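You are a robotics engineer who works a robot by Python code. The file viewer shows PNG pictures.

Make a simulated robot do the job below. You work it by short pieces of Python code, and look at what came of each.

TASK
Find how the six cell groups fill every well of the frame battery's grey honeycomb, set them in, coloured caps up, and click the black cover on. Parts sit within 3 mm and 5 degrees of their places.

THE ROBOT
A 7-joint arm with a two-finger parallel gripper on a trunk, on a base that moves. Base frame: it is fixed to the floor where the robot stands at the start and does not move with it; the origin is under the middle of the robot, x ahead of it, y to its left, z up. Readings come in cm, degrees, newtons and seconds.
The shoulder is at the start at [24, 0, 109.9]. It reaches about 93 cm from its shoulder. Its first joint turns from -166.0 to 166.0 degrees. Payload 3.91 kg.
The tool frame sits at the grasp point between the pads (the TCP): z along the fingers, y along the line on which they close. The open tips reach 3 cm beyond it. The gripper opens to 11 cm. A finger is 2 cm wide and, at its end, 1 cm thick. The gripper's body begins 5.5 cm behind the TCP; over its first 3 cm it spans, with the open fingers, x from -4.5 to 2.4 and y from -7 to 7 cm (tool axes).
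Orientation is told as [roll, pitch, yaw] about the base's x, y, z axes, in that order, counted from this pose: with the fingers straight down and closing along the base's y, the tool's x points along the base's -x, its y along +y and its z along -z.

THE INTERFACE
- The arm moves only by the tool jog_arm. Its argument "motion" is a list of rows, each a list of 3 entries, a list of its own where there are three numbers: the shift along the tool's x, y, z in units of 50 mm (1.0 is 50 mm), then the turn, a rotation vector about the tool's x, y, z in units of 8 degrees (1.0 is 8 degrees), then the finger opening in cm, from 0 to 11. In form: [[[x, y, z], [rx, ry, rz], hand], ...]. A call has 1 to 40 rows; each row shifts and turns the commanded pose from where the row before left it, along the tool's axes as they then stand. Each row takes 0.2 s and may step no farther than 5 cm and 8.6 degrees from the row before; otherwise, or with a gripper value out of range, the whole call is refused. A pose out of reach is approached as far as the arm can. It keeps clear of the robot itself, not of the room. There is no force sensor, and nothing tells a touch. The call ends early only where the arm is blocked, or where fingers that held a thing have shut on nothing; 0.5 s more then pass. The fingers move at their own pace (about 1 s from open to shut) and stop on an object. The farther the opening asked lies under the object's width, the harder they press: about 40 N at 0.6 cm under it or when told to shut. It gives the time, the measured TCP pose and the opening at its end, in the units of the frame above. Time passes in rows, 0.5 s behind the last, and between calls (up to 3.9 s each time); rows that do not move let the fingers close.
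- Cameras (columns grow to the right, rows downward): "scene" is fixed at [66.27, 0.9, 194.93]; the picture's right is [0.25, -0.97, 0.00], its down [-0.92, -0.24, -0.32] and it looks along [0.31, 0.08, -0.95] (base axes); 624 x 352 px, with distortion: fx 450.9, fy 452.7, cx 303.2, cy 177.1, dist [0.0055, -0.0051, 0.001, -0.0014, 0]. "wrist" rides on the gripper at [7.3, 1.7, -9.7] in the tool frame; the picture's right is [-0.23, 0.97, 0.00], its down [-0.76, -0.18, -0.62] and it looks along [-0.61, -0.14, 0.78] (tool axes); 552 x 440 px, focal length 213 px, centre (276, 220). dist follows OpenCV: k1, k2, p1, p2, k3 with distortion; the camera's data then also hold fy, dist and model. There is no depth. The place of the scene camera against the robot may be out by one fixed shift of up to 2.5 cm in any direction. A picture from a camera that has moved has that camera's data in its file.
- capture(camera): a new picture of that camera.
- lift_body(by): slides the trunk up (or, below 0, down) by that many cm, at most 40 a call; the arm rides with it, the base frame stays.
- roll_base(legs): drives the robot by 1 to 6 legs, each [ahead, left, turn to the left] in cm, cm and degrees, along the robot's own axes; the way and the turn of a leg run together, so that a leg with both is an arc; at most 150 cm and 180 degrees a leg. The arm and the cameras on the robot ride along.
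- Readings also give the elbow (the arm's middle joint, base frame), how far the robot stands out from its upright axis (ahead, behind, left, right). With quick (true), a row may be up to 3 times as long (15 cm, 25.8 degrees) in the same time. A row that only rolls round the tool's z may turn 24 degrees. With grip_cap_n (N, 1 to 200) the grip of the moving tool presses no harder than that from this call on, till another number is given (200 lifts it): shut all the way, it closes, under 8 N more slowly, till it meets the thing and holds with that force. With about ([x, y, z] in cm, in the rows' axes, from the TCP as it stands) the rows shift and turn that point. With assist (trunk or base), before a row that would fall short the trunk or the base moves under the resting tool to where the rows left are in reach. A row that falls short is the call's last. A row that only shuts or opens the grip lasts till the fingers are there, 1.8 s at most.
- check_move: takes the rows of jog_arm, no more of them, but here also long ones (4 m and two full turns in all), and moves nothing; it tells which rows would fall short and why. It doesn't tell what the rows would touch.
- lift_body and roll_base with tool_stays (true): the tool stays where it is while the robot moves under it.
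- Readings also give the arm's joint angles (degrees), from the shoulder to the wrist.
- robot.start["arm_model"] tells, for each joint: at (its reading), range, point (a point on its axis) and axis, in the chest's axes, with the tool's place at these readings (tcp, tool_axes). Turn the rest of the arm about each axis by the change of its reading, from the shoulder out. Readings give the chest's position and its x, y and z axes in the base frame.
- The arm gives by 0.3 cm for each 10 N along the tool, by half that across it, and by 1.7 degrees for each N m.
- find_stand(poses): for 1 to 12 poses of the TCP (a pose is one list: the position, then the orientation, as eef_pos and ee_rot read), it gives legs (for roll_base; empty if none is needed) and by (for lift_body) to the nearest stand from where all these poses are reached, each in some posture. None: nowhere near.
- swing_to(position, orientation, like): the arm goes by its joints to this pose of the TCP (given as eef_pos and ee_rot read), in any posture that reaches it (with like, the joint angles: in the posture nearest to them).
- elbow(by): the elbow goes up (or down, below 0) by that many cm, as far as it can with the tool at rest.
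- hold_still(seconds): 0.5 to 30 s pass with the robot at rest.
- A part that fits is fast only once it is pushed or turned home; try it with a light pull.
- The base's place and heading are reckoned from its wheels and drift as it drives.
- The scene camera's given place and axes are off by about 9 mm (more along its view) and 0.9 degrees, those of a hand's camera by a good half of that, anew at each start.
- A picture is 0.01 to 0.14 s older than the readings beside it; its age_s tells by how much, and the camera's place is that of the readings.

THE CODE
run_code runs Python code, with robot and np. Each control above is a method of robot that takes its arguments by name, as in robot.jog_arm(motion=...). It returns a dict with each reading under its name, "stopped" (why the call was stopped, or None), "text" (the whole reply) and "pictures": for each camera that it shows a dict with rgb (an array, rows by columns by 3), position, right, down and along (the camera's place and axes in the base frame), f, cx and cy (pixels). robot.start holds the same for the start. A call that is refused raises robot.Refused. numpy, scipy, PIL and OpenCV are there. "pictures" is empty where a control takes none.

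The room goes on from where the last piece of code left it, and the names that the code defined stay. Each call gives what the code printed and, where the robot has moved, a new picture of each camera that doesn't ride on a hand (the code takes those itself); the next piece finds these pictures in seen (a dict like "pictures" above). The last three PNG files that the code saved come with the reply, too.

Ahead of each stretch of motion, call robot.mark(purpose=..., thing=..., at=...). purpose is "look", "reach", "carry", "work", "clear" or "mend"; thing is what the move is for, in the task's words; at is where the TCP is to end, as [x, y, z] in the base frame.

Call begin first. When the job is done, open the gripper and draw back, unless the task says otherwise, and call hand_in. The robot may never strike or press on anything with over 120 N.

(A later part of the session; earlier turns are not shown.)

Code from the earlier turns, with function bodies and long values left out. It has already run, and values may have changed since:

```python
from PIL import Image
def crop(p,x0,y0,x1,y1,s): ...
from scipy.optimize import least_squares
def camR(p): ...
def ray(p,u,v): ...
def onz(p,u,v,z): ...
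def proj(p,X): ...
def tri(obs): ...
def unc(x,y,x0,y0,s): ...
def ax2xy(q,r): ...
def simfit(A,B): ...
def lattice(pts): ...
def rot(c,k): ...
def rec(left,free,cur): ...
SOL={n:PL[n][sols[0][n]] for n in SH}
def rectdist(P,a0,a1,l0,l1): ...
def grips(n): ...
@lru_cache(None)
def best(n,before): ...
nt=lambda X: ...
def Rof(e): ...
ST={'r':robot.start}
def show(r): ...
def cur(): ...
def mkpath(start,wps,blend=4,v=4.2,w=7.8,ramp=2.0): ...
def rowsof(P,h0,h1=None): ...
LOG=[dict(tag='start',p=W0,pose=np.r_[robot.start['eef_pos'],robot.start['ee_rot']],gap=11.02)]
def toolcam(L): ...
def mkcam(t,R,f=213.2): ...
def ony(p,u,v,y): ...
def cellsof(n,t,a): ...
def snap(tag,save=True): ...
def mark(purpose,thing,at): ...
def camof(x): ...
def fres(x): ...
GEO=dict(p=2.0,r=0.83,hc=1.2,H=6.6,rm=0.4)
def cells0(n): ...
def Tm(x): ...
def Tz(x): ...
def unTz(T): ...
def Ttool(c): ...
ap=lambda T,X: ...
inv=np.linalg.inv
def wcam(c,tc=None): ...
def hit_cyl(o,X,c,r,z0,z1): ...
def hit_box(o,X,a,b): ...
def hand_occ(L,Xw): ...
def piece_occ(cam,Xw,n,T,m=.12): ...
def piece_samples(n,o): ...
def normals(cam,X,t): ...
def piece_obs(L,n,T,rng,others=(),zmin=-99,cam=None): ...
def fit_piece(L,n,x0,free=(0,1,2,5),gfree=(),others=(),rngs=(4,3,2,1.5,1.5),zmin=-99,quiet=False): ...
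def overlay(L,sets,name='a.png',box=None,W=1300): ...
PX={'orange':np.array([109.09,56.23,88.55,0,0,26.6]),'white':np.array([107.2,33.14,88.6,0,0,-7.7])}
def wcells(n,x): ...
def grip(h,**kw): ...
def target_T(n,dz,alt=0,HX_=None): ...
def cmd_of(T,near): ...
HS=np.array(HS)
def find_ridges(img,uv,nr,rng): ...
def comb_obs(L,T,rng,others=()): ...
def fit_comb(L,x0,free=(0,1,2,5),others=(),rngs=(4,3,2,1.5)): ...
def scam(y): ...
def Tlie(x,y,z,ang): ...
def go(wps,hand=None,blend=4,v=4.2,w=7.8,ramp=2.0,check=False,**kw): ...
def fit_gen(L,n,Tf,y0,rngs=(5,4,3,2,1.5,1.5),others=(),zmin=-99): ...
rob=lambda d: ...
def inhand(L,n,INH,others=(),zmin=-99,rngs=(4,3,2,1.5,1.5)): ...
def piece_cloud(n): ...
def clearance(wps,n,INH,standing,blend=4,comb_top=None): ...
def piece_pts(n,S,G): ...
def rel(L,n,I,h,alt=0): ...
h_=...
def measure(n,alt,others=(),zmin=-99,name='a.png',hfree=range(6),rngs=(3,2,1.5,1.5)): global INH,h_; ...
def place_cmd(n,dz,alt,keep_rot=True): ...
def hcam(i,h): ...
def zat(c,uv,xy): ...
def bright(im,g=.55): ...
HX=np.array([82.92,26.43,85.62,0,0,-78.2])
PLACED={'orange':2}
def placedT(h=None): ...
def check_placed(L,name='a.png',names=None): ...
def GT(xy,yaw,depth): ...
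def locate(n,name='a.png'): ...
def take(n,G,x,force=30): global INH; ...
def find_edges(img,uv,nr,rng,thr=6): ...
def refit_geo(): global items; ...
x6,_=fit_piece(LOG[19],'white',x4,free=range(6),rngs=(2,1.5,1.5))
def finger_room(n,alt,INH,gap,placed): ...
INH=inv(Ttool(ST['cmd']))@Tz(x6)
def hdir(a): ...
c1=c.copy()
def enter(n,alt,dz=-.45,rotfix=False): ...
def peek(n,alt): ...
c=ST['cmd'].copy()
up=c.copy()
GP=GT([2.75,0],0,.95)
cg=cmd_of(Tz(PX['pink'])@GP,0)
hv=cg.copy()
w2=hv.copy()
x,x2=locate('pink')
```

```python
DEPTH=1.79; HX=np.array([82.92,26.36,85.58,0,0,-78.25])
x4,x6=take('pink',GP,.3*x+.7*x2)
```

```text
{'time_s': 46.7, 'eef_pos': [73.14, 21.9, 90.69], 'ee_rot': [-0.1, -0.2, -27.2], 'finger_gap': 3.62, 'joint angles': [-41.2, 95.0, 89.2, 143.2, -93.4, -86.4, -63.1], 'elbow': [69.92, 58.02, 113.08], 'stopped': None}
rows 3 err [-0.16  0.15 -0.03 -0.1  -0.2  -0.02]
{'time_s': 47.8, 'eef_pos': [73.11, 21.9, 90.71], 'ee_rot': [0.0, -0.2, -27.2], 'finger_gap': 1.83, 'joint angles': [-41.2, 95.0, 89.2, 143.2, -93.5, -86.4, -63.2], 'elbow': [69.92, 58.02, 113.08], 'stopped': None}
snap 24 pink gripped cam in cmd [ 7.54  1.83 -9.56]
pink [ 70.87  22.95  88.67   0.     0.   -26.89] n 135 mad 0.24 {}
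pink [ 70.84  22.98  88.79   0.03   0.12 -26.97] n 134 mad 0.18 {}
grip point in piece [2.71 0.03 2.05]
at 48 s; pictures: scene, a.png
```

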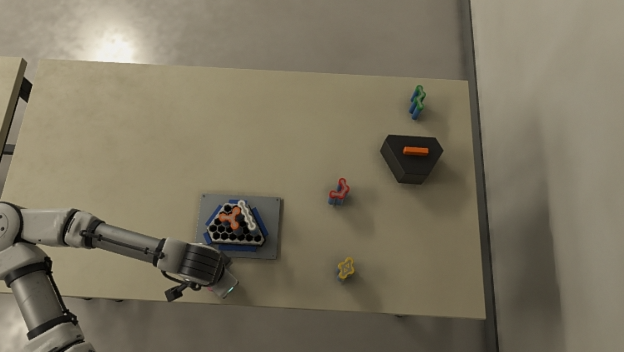

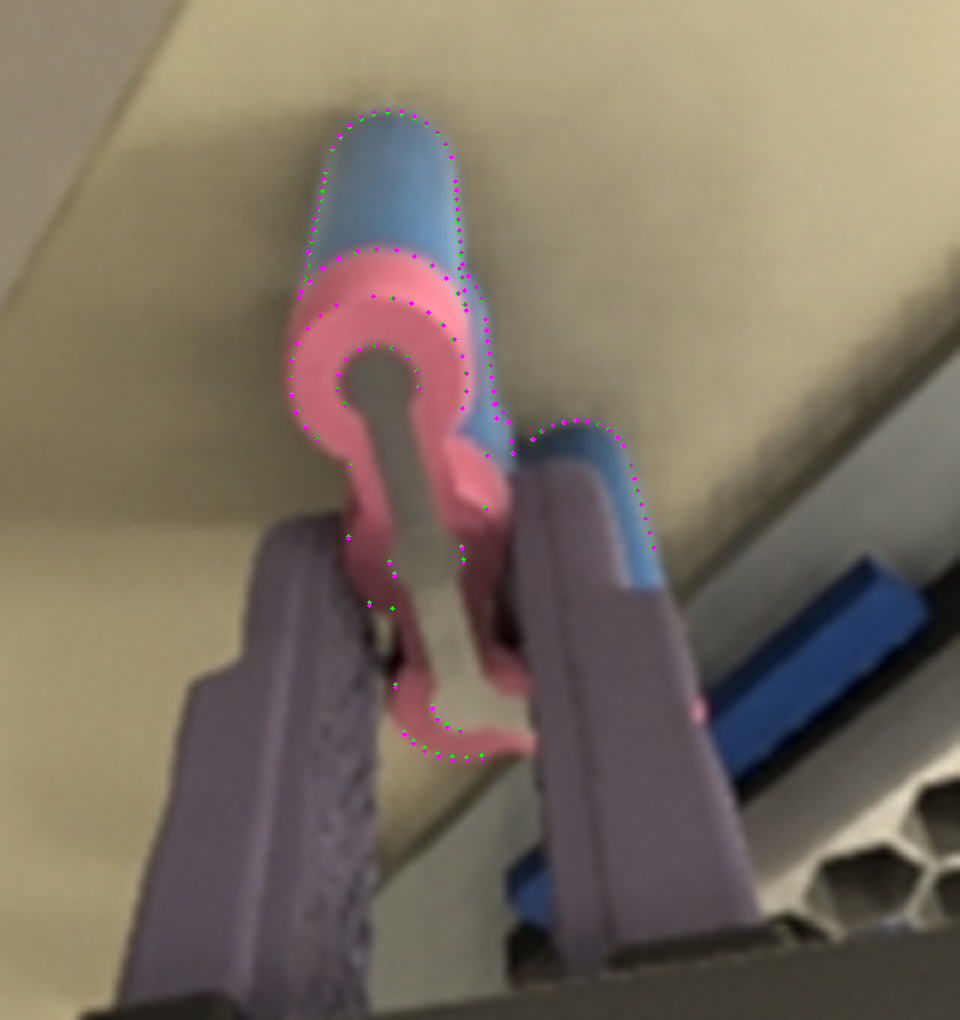

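```python
INH=inv(Ttool(ST['cmd']))@Tz(x6)
def carry(n,alt,near,dz=5.6):
    c=cmd_of(target_T(n,dz,alt)@inv(INH),near); print(c)
    c1=c.copy(); c1[2]+=7.6-dz; up=ST['cmd'].copy(); up[2]=c1[2]; 
    u0=ST['cmd'].copy(); u0[2]+=2; up[5]+=np.clip((c[5]-up[5])*.12,-12,12)
    mark('carry',n+' cell group',c)
    go([u0,up,c1,c],blend=[1,4,2],v=3.2,w=7,ramp=3)
carry('pink',0,-138)
B,e=measure('pink',0,others=placedT())
Image.fromarray(bright(crop(LOG[-1]['p'],190,50,370,230,6),.8)).save('b.png')
```

```text
[  85.54   19.29   99.97    0.02   -0.12 -138.46]
{'time_s': 52.4, 'eef_pos': [85.43, 19.41, 100.03], 'ee_rot': [0.1, -0.2, -138.5], 'finger_gap': 1.83, 'joint angles': [-31.6, 97.2, 77.6, 117.8, -102.4, -97.2, 62.1], 'elbow': [73.36, 53.23, 114.97], 'stopped': None}
rows 21 err [-0.11  0.12  0.06  0.08 -0.08 -0.04]
snap 25 pink measure cam in cmd [ 7.44  1.38 -9.66]
pink [ 0.01 -0.01 -0.03  0.04  0.14 -0.1 ] 134 0.17
comb [ 82.76  26.26  85.65   0.53   0.02 -78.5 ] n 41 mad 0.03
bottom off [-0.133, 0.221, 5.564] tilt,yaw [ 0.05 -0.49  0.15] z [5.55 5.56 5.57 5.58]
at 52 s; pictures: scene, a.png, b.png
```

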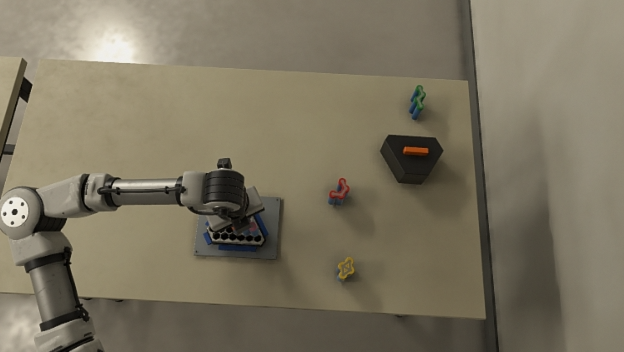

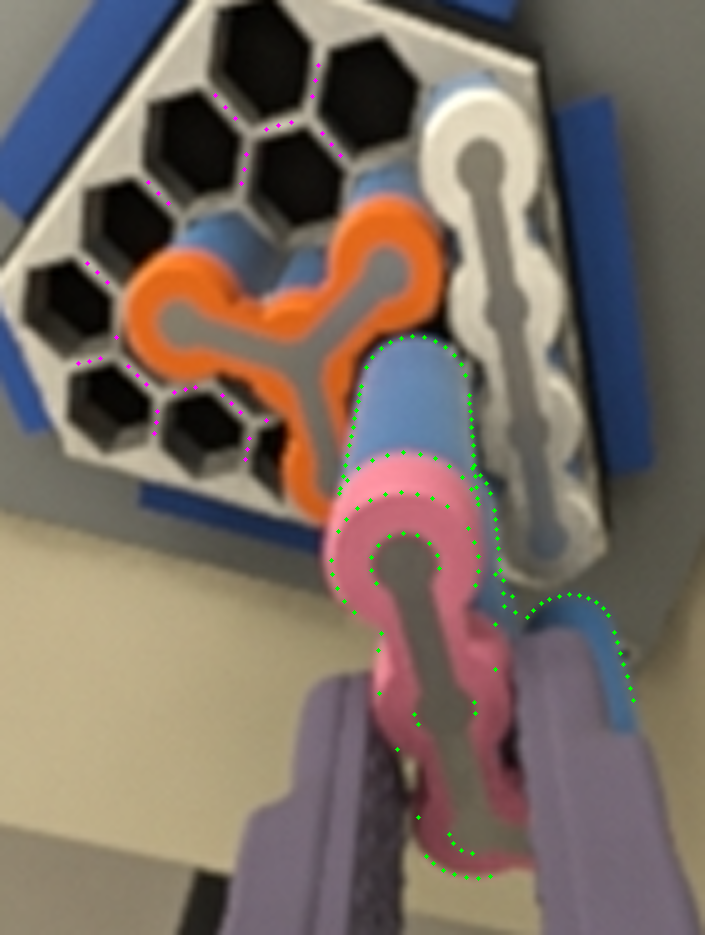

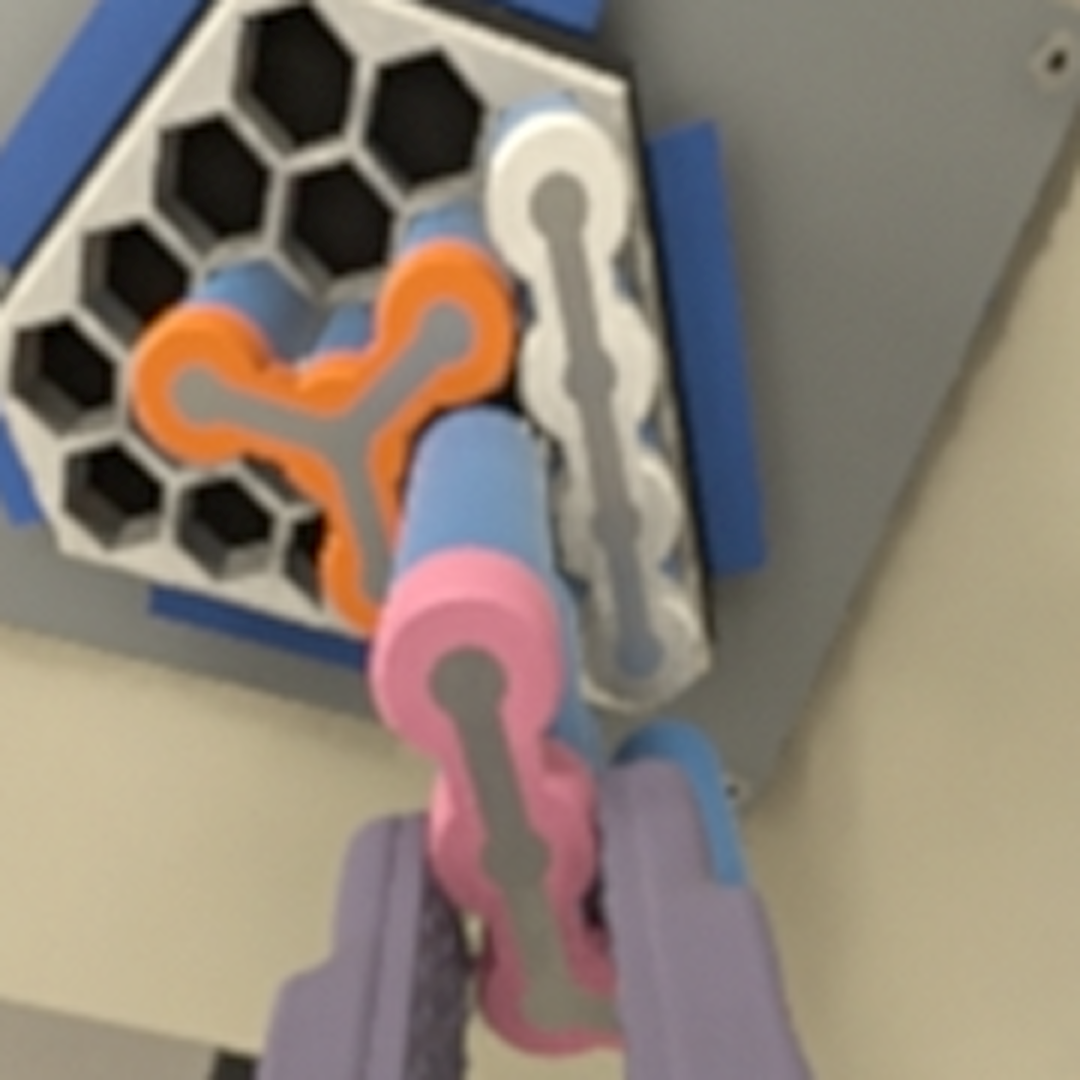

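```python
def fit_all(L,h0,held=None,rngs=(3,2,1.5),quiet=False):
    h=np.array(h0,float); cam=wcam(L['cmd']); ns=list(PLACED); d=np.zeros((len(ns),6)); hl=[held] if held else []
    def Ts(h,d): return [(n,target_T(n,-DEPTH,PLACED[n],h)@Tz(np.r_[cells0(n).mean(0),-GEO['H'],0,0,0])@Tz(dd)@Tz(np.r_[-cells0(n).mean(0),GEO['H'],0,0,0])) for n,dd in zip(ns,d)]
    for rng in rngs:
        TT_=Ts(h,d); I,e,nr=comb_obs(L,Tz(h),rng,TT_+hl)
        O=[]
        for n,T in TT_:
            try: O.append(piece_obs(L,n,T,rng,[q for q in TT_ if q[0]!=n]+hl,h[2]+.1))
            except Exception: O.append(None)
        X=[piece_pts(n,o_[0],GEO)[0] if o_ is not None and len(o_[0]) else None for n,o_ in zip(ns,O)]
        def f(y):
            hh=y[:6]; dd=y[6:].reshape(-1,6)
            R=[rob(((proj(cam,ap(Tz(hh),HS[I]*GEO['p']))-e)*nr).sum(1))/.2 if len(I) else [],hh[3:5]/.2,(dd/[.04,.04,.04,.1,.1,.7]).ravel()]
            for (n,T),o_,X_ in zip(Ts(hh,dd),O,X):
                if X_ is not None: R.append(rob(((proj(cam,ap(T,X_))-o_[1])*o_[2]).sum(1))/.7)
            return np.concatenate(R)
        o=least_squares(f,np.r_[h,d.ravel()]); h=o.x[:6]; d=o.x[6:].reshape(-1,6)
    if not quiet:
        print('all',h,'walls',len(I),'sd',np.sqrt(np.diag(inv(o.jac.T@o.jac)))[:6])
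        for n,dd in zip(ns,d): print('   ',n,dd)
    return h,np.vstack(([proj(cam,ap(Tz(h),HS[I]*GEO['p']))] if len(I) else [])+[proj(cam,ap(T,X_)) for (n,T),X_ in zip(Ts(h,d),X) if X_ is not None])
L=LOG[-1]
h_,uvh=fit_all(L,np.r_[h_[:3],0,0,h_[5]],('pink',Ttool(L['cmd'])@INH)); rel(L,'pink',INH,h_,0); overlay(L,[uvh])
```

```text
all [ 82.76  26.25  85.66   0.02   0.04 -78.46] walls 36 sd [0.01 0.01 0.04 0.15 0.15 0.08]
    orange [-0.01 -0.03  0.    0.    0.   -0.41]
    white [ 0.02 -0.    0.01  0.02  0.02 -0.17]
bottom off [-0.089, 0.202, 5.489] tilt,yaw [0.18 0.01 0.11] z [5.5  5.49 5.48 5.48]
at 52 s; pictures: a.png
```

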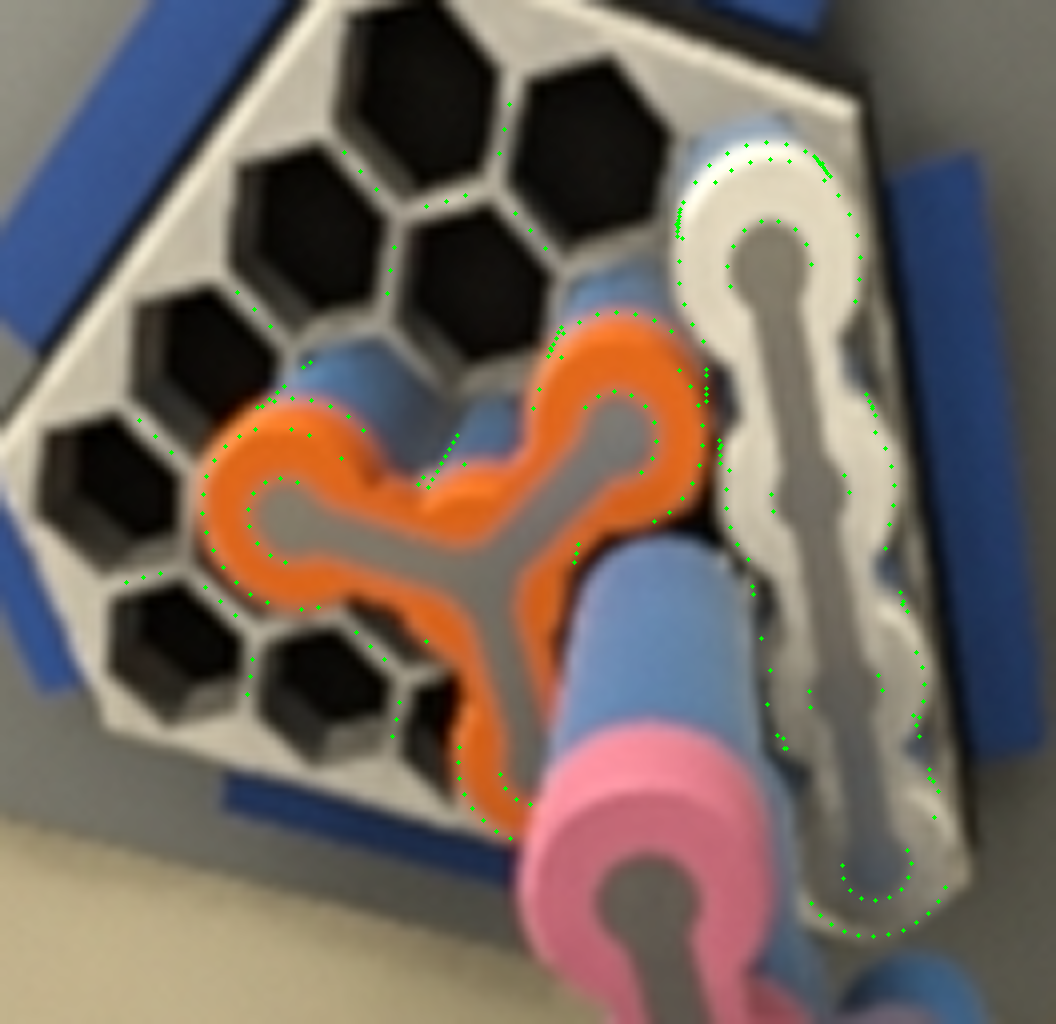

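```python
def status(n,alt,name='a.png',refit=False):
    global h_,INH
    snap(n+' status',False); L=LOG[-1]
    I,uv=inhand(L,n,INH,others=placedT(h_),zmin=h_[2]+.05,rngs=(3,2,1.5,1.5)); sh=unTz(inv(INH)@I)
    if refit: INH=I
    h_,uvh=fit_all(L,h_,(n,Ttool(L['cmd'])@INH),rngs=(4,3,2,1.5) if refit else (3,2,1.5)); overlay(L,[uv,uvh],name); B,e=rel(L,n,INH,h_,alt); return B.mean(0),e,sh
def lower(n,alt,z1,z2,v,rotfix=False):
    c1,c2=place_cmd(n,z1,alt,not rotfix),place_cmd(n,z2,alt,not rotfix)
    mark('carry',n+' cell group',c2); go([c1,c2],v=v,w=1.5,blend=.05,ramp=1)
lower('pink',0,5.25,4.55,.5)
b,e,sh=status('pink',0)
if abs(b[2]-4.55)<.15 and np.abs(sh[:3]).max()<.1 and np.abs(sh[3:]).max()<.8 and np.hypot(*b[:2])<.16:
    lower('pink',0,3.5,.4,1.3)
    b,e,sh=status('pink',0,'b.png')
```

```text
{'time_s': 53.4, 'eef_pos': [85.24, 19.44, 99.02], 'ee_rot': [0.1, -0.3, -138.4], 'finger_gap': 1.83, 'joint angles': [-31.5, 96.4, 78.6, 118.5, -101.4, -96.6, 61.6], 'elbow': [73.63, 53.36, 114.63], 'stopped': None}
rows 4 err [-0.12  0.27 -0.01  0.08 -0.18  0.06]
snap 26 pink status cam in cmd [ 7.48  1.43 -9.73]
pink [ 0.   -0.   -0.01 -0.   -0.02  0.05] 124 0.16
all [ 82.72  26.27  85.6    0.04   0.01 -78.49] walls 33 sd [0.01 0.01 0.04 0.15 0.15 0.08]
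    orange [-0.01 -0.02  0.01  0.01  0.   -0.44]
    white [ 0.02 -0.01 -0.    0.02  0.01 -0.24]
bottom off [0.028, 0.036, 4.613] tilt,yaw [ 0.15 -0.01  0.14] z [4.62 4.61 4.61 4.61]
{'time_s': 54.8, 'eef_pos': [85.26, 19.33, 94.87], 'ee_rot': [0.1, -0.3, -138.4], 'finger_gap': 1.83, 'joint angles': [-31.9, 94.2, 83.7, 120.0, -96.9, -93.1, 61.4], 'elbow': [73.45, 53.5, 112.66], 'stopped': None}
rows 5 err [-0.06  0.14  0.05  0.08 -0.18  0.06]
snap 27 pink status cam in cmd [ 7.27  1.52 -9.69]
pink [-0.03  0.02  0.1   0.35  1.11 -0.23] 75 0.18
all [ 82.71  26.29  85.62   0.03   0.02 -78.51] walls 27 sd [0.01 0.01 0.03 0.14 0.15 0.08]
    orange [-0.01 -0.01  0.    0.    0.01 -0.36]
    white [ 0.03 -0.02  0.    0.02  0.02  0.11]
bottom off [0.022, 0.017, 0.375] tilt,yaw [0.16 0.   0.16] z [0.38 0.38 0.37 0.37]
at 55 s; pictures: scene, a.png, b.png
```

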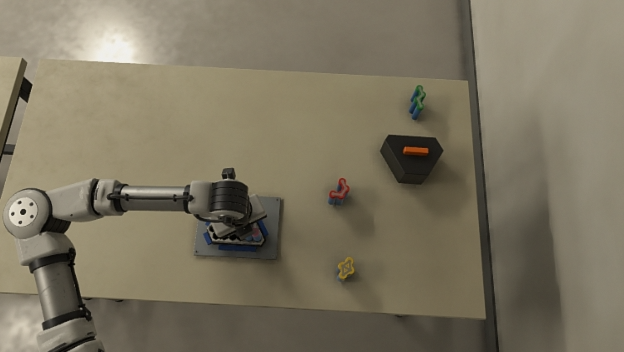

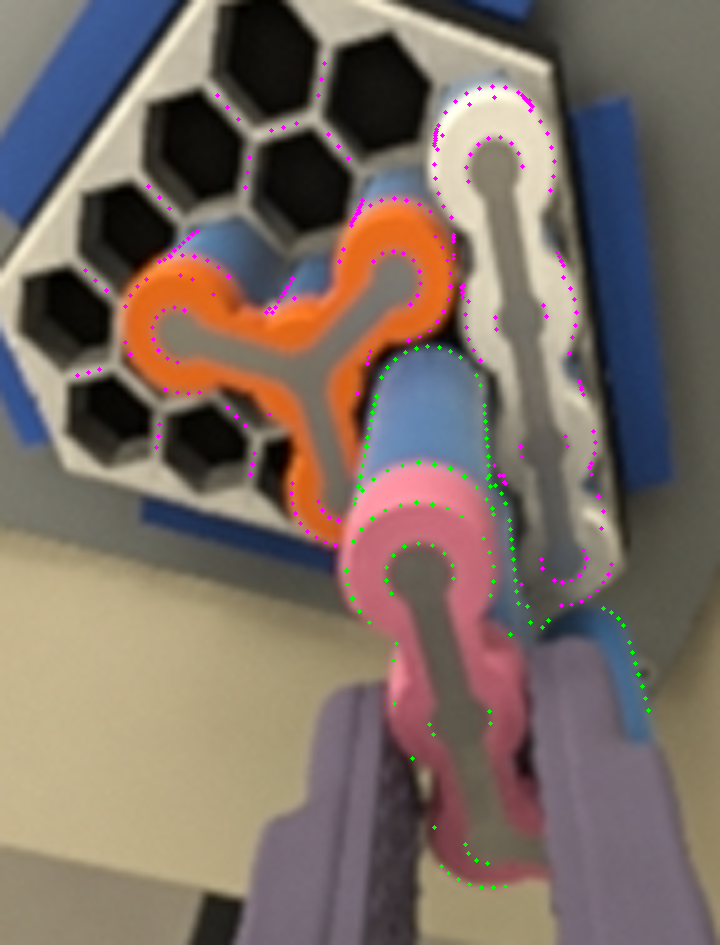

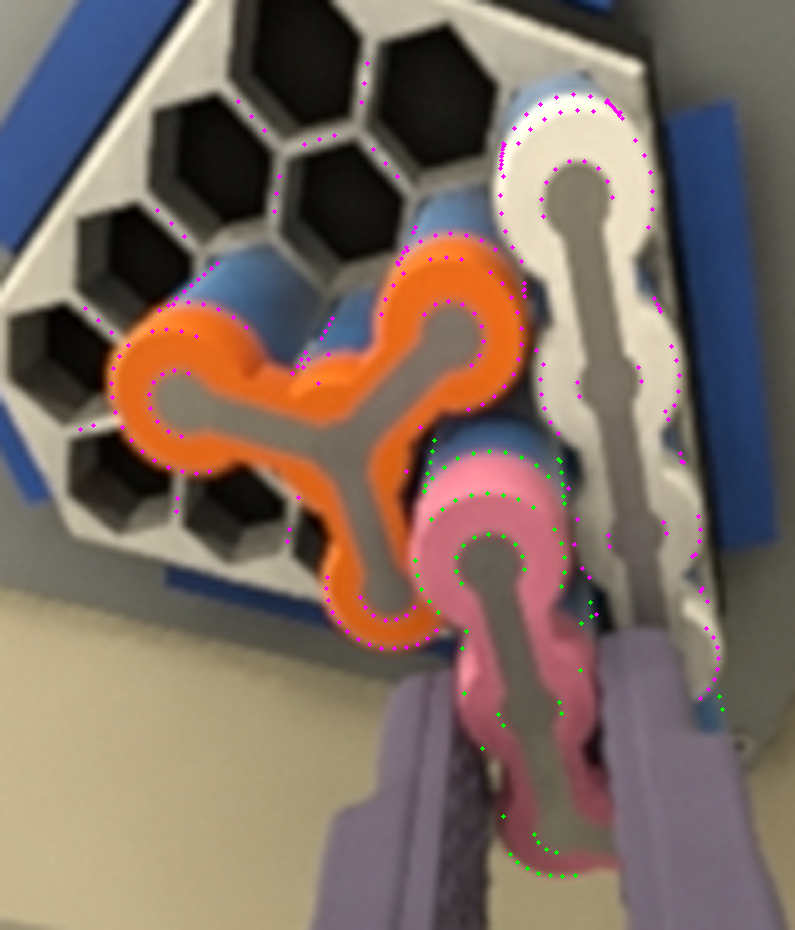

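```python
gd=3-inv(INH)[2,3]; zs=-DEPTH+gd+.1; print(gd,zs)
lower('pink',0,.2,zs,.45)
b,e,sh=status('pink',0)
```

```text
1.034732288946181 -0.6552677110538191
{'time_s': 55.9, 'eef_pos': [85.15, 19.3, 93.85], 'ee_rot': [0.2, -0.3, -138.4], 'finger_gap': 1.79, 'joint angles': [-32.0, 93.4, 84.7, 120.4, -95.7, -92.6, 61.3], 'elbow': [73.71, 53.83, 112.4], 'stopped': None}
rows 4 err [-0.15  0.09  0.06  0.18 -0.18  0.06]
snap 28 pink status cam in cmd [ 7.35  1.5  -9.73]
pink [ 0.02 -0.   -0.05 -0.35  0.18 -0.24] 59 0.14
all [ 82.74  26.28  85.56   0.1    0.09 -78.57] walls 25 sd [0.01 0.01 0.03 0.14 0.15 0.08]
    orange [-0.02 -0.02  0.    0.    0.01 -0.44]
    white [ 0.03 -0.02  0.    0.04  0.02  0.15]
bottom off [-0.025, -0.02, -0.578] tilt,yaw [ 0.21 -0.07  0.22] z [-0.57 -0.58 -0.58 -0.58]
at 56 s; pictures: scene, a.png
```

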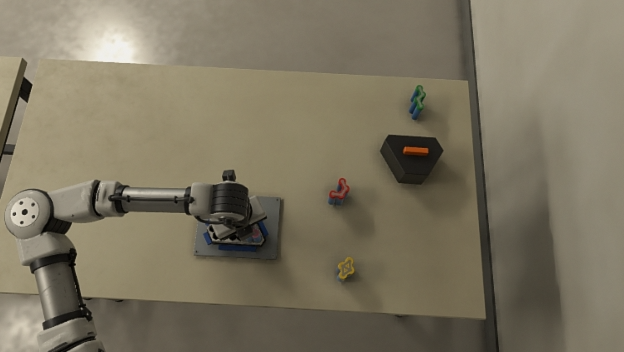

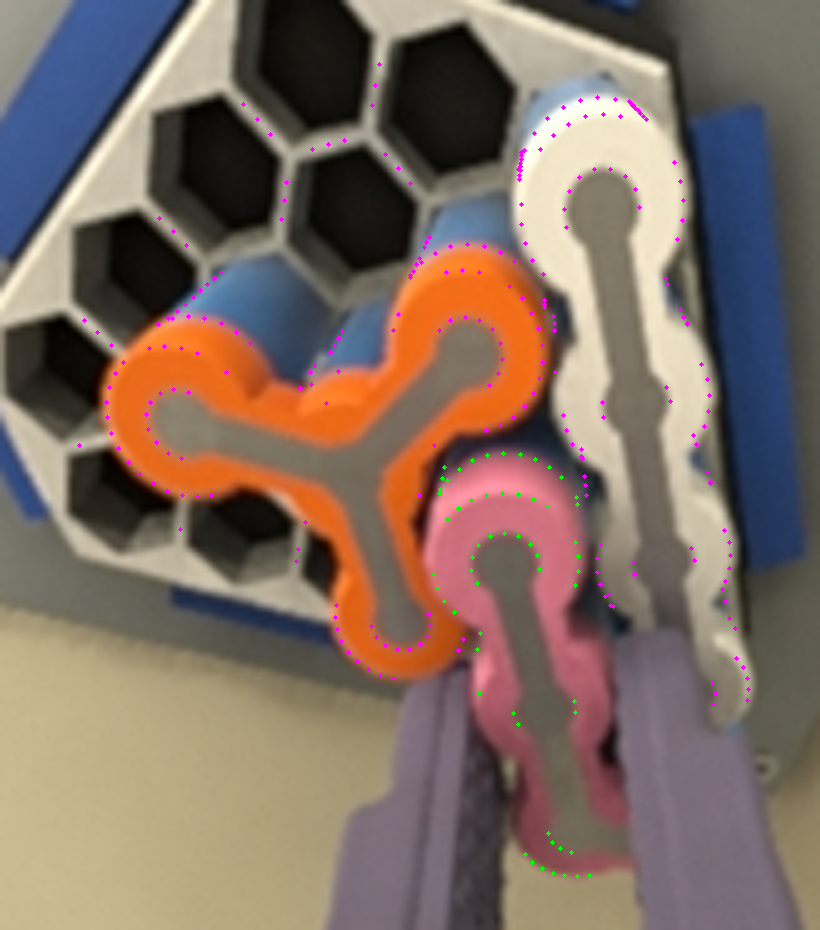

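```python
mark('clear','pink cell group',ST['cmd'])
grip(3.0)
PLACED['pink']=0
snap('pink released',False); HX0=HX.copy(); HX=np.r_[h_[:3],0,0,h_[5]]; check_placed(LOG[-1]); HX=HX0
print(SOL['yellow'],PX['yellow'],cells0('yellow'))
```

```text
{'time_s': 56.6, 'eef_pos': [85.15, 19.3, 93.87], 'ee_rot': [0.2, -0.3, -138.4], 'finger_gap': 3.01, 'joint angles': [-32.0, 93.4, 84.7, 120.4, -95.8, -92.6, 61.3], 'elbow': [73.71, 53.83, 112.4], 'stopped': None}
snap 29 pink released cam in cmd [ 7.36  1.49 -9.75]
comb [ 82.74  26.27  85.55   0.     0.   -78.53] n 25 mad 0.03
orange [-0.01 -0.01  0.01 -0.53] 125 0.2
white [ 0.01  0.02 -0.03 -0.04] 95 0.21
pink [ 0.02 -0.03 -0.08  0.06] 67 0.15
[(1, [(-1, 3), (-1, 4), (0, 3), (0, 4)]), (4, [(0, 4), (0, 3), (-1, 4), (-1, 3)])] [81.31 -5.72 88.5   0.    0.   18.34] [[ 0.    0.  ]
 [ 2.02  0.  ]
 [ 1.01 -1.75]
 [ 3.03 -1.75]]
at 57 s; pictures: scene, a.png
```

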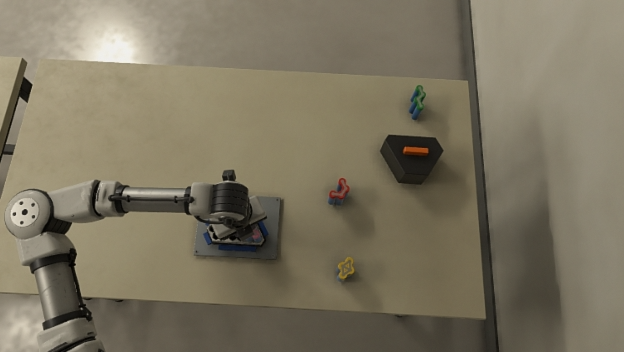

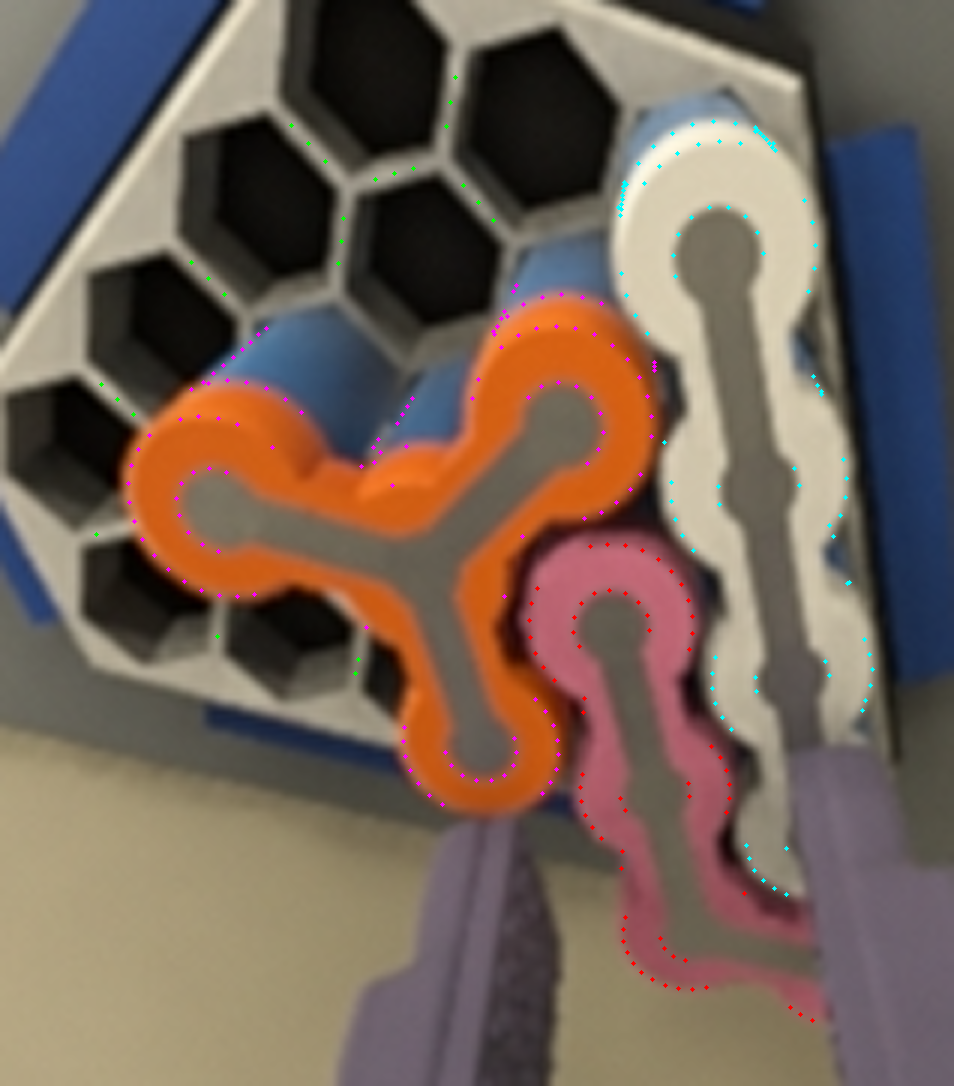

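```python
GY=GT([1.72,-1.22],-60,.95)
PX['yellow'][2]=88.6
cg=cmd_of(Tz(PX['yellow'])@GY,-40); hv=cg.copy(); hv[2]=93.0; print(cg)
up=ST['cmd'].copy(); up[2]+=3.5; w2=hv.copy(); w2[2]=96.5
mark('reach','yellow cell group',cg)
r=go([up,w2,hv],hand=5.4,blend=[3,6])
x,x2=locate('yellow')
```

```text
[ 83.33  -6.33  90.65   0.     0.   -41.66]
{'time_s': 60.3, 'eef_pos': [83.17, -6.18, 93.12], 'ee_rot': [0.1, 0.0, -41.9], 'finger_gap': 5.42, 'joint angles': [8.5, 100.6, 94.2, 95.9, -100.1, -84.8, -50.1], 'elbow': [80.78, 29.94, 115.91], 'stopped': None}
rows 16 err [-0.16  0.15  0.12  0.1   0.   -0.24]
snap 30 yellow hover cam in cmd [ 7.57  1.8  -9.65]
yellow [81.32 -6.15 88.6   0.    0.   18.11] n 168 mad 0.19 {}
yellow [81.33 -6.16 88.57  0.    0.   18.13] n 167 mad 0.18 {}
at 60 s; pictures: scene, a.png
```

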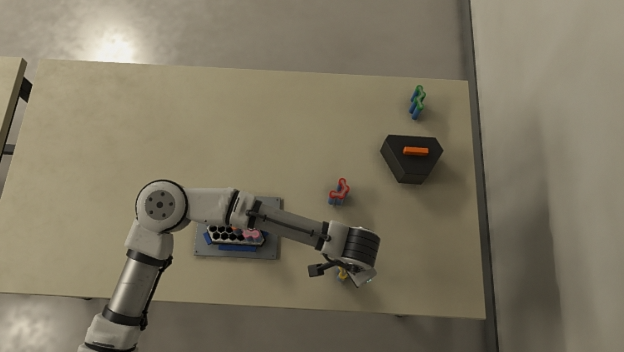

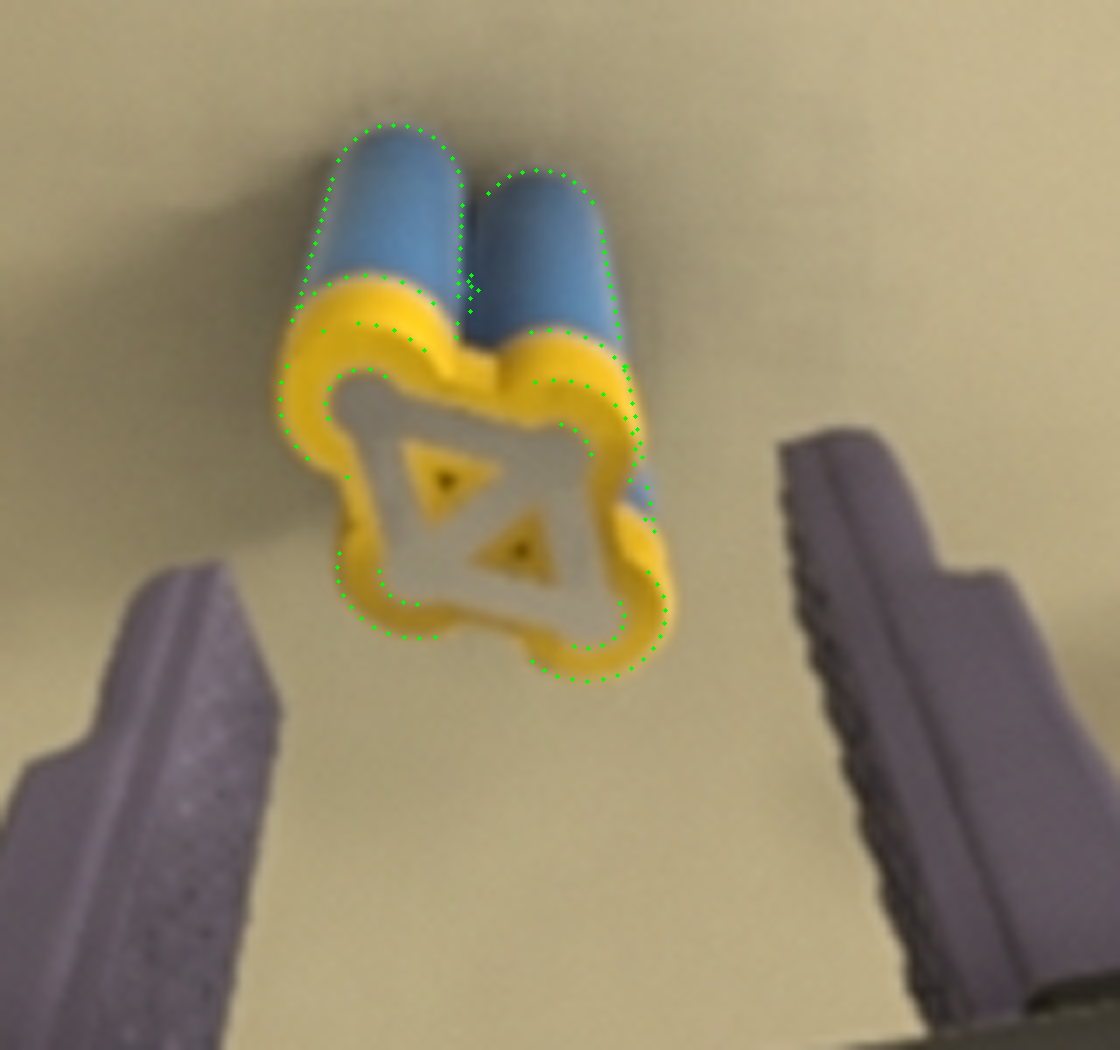

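```python
GY=GT([1.72,-1.22],-60,1.0)
x4,x6=take('yellow',GY,x2,force=25)
```

```text
{'time_s': 61.2, 'eef_pos': [83.04, -6.68, 90.5], 'ee_rot': [0.0, 0.0, -41.9], 'finger_gap': 5.42, 'joint angles': [9.5, 98.3, 95.9, 95.3, -97.7, -83.4, -50.3], 'elbow': [81.03, 29.22, 114.79], 'stopped': None}
rows 3 err [-0.3   0.1  -0.07  0.    0.   -0.03]
{'time_s': 62.6, 'eef_pos': [83.24, -6.69, 90.63], 'ee_rot': [0.0, -0.1, -41.9], 'finger_gap': 3.58, 'joint angles': [9.4, 98.3, 95.8, 95.3, -97.8, -83.5, -50.3], 'elbow': [81.03, 29.22, 114.79], 'stopped': None}
snap 31 yellow gripped cam in cmd [ 7.38  1.82 -9.66]
yellow [81.28 -6.17 88.57  0.    0.   18.06] n 147 mad 0.18 {}
yellow [81.28 -6.17 88.58  0.18  0.01 18.11] n 146 mad 0.15 {}
grip point in piece [ 1.77 -1.23  2.  ]
at 63 s; pictures: scene, a.png
```

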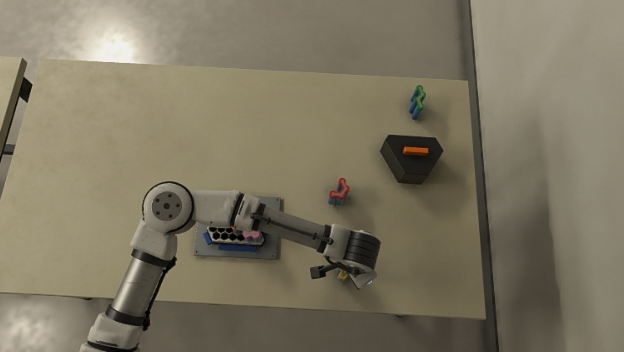

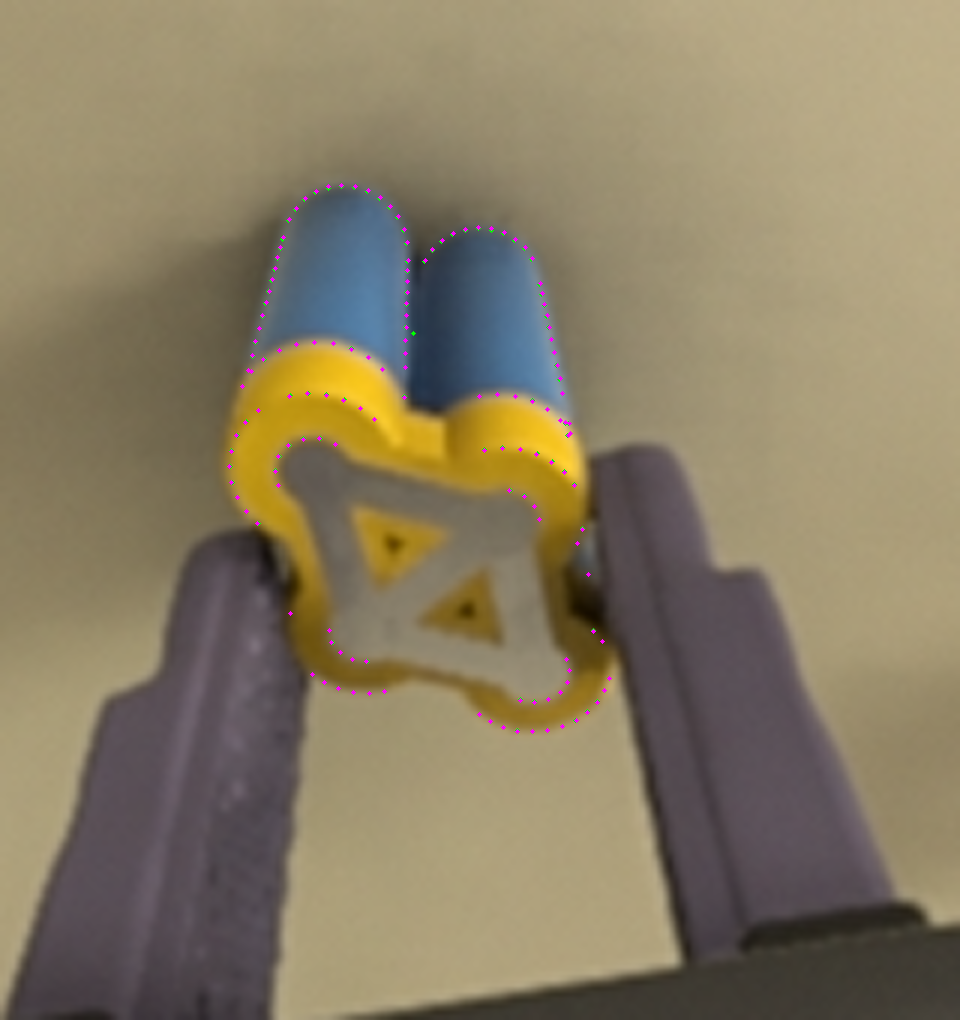

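```python
INH=inv(Ttool(ST['cmd']))@Tz(x6); HX=np.array([82.8,26.3,85.6,0,0,-78.4])
carry('yellow',0,-78)
h_=HX.copy(); b,e,sh=status('yellow',0,refit=True)
```

```text
[ 89.44  24.65 100.05  -0.13  -0.13 -78.37]
{'time_s': 66.4, 'eef_pos': [89.43, 24.81, 100.17], 'ee_rot': [-0.1, 0.1, -78.6], 'finger_gap': 3.58, 'joint angles': [-36.7, 97.9, 78.8, 112.3, -101.7, -97.3, 13.1], 'elbow': [71.5, 55.94, 115.43], 'stopped': None}
rows 17 err [-0.01  0.16  0.12  0.03  0.23 -0.23]
snap 32 yellow status cam in cmd [ 7.4   1.7  -9.78]
yellow [ 0.01 -0.   -0.01  0.09 -0.01 -0.08] 147 0.16
all [ 82.73  26.15  85.53   0.04   0.01 -78.17] walls 43 sd [0.01 0.02 0.05 0.18 0.18 0.13]
    orange [-0.   -0.02 -0.01  0.01 -0.   -0.12]
    white [ 0. -0.  0.  0.  0. -0.]
    pink [ 0.01 -0.01 -0.    0.01  0.   -0.08]
bottom off [-0.115, 0.098, 5.665] tilt,yaw [ 0.05  0.03 -0.31] z [5.67 5.67 5.66 5.67]
at 66 s; pictures: scene, a.png
```

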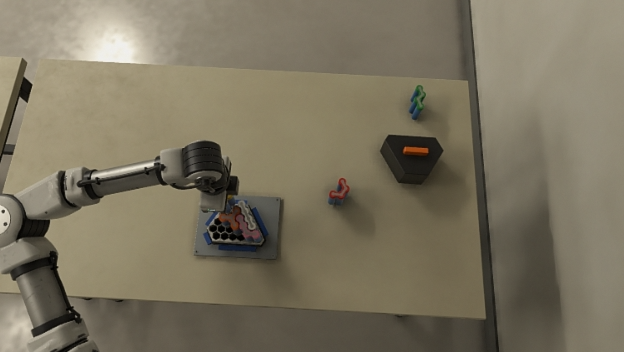

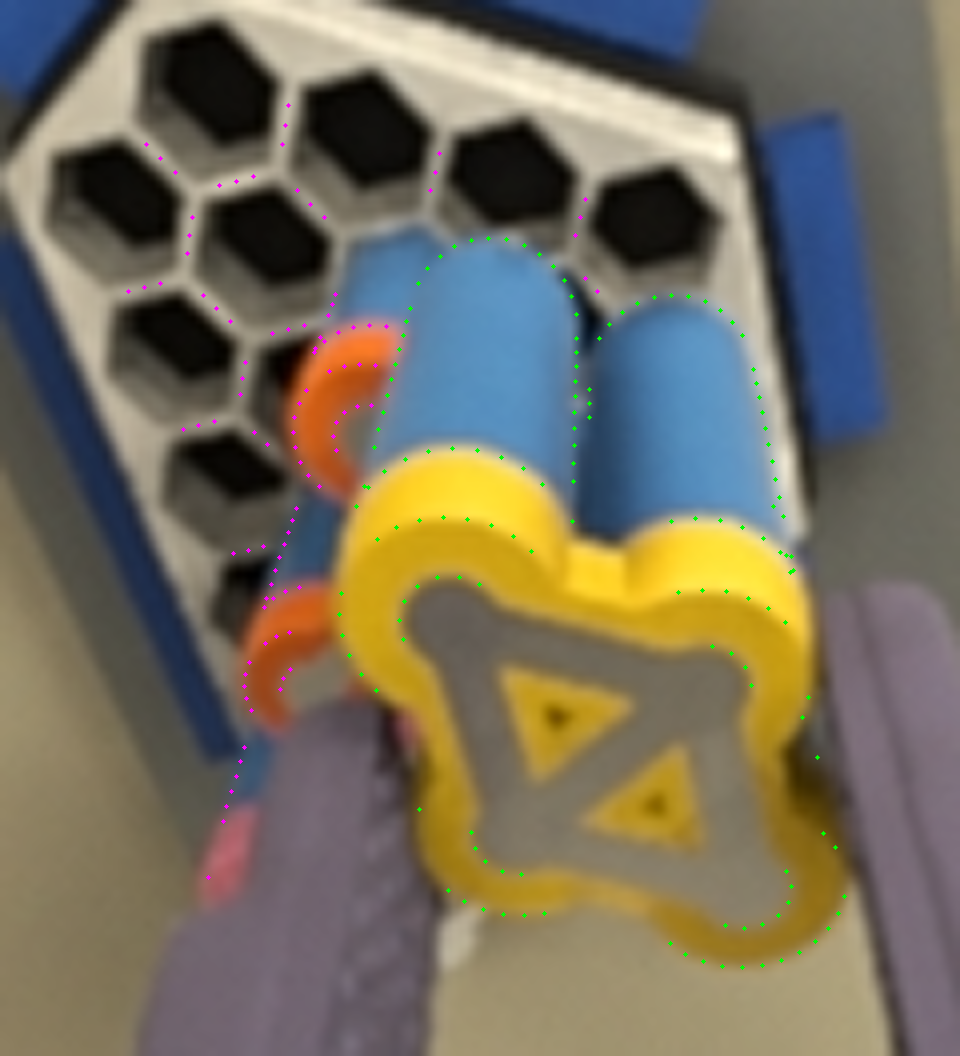

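```python
c=place_cmd('yellow',.4,0,False); mark('carry','yellow cell group',c); go([c],v=1.4,ramp=1.5)
b,e,sh=status('yellow',0)
if abs(b[2]-.4)<.2 and np.abs(sh[:3]).max()<.1 and np.abs(sh[3:]).max()<.8 and np.hypot(*b[:2])<.12:
    gd=3-inv(INH)[2,3]; zs=-DEPTH+gd+.08; print(zs)
    lower('yellow',0,.2,zs,.45); b,e,sh=status('yellow',0,'b.png')
```

```text
{'time_s': 67.9, 'eef_pos': [89.23, 24.72, 94.92], 'ee_rot': [-0.1, -0.1, -78.1], 'finger_gap': 3.58, 'joint angles': [-37.2, 94.7, 84.5, 114.5, -96.7, -92.9, 12.0], 'elbow': [71.53, 56.16, 113.1], 'stopped': None}
rows 6 err [-0.14  0.19  0.13  0.08  0.06 -0.04]
snap 33 yellow status cam in cmd [ 7.43  1.77 -9.78]
yellow [-0.   -0.    0.   -0.07  0.13  0.01] 149 0.15
all [ 82.78  26.21  85.46   0.01   0.   -78.31] walls 35 sd [0.01 0.02 0.04 0.17 0.17 0.15]
    orange [ 0.01 -0.02 -0.    0.01  0.01 -0.21]
    white [ 0.01 -0.   -0.01  0.    0.01  0.01]
    pink [ 0.   -0.01 -0.    0.01  0.    0.13]
bottom off [0.035, -0.057, 0.467] tilt,yaw [0.   0.04 0.14] z [0.47 0.47 0.47 0.47]
-0.7144034672879461
{'time_s': 69.0, 'eef_pos': [89.3, 24.74, 93.93], 'ee_rot': [-0.1, 0.0, -78.1], 'finger_gap': 3.58, 'joint angles': [-37.2, 93.8, 85.6, 114.6, -95.5, -92.4, 12.1], 'elbow': [71.52, 56.07, 112.29], 'stopped': None}
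rows 4 err [-0.12  0.17  0.32  0.08  0.16 -0.04]
snap 34 yellow status cam in cmd [  7.56   1.81 -10.04]
yellow [ 0.    0.01  0.02  0.22  0.15 -0.08] 116 0.1
all [ 82.78  26.23  85.35  -0.04   0.07 -78.28] walls 34 sd [0.01 0.02 0.04 0.17 0.16 0.15]
    orange [-0.   -0.02 -0.01  0.01 -0.01 -0.37]
    white [ 0.02 -0.   -0.01 -0.    0.01 -0.  ]
    pink [ 0.   -0.01 -0.    0.01  0.    0.16]
bottom off [0.022, -0.008, -0.598] tilt,yaw [0.08 0.07 0.11] z [-0.6 -0.6 -0.6 -0.6]
at 69 s; pictures: scene, a.png, b.png
```

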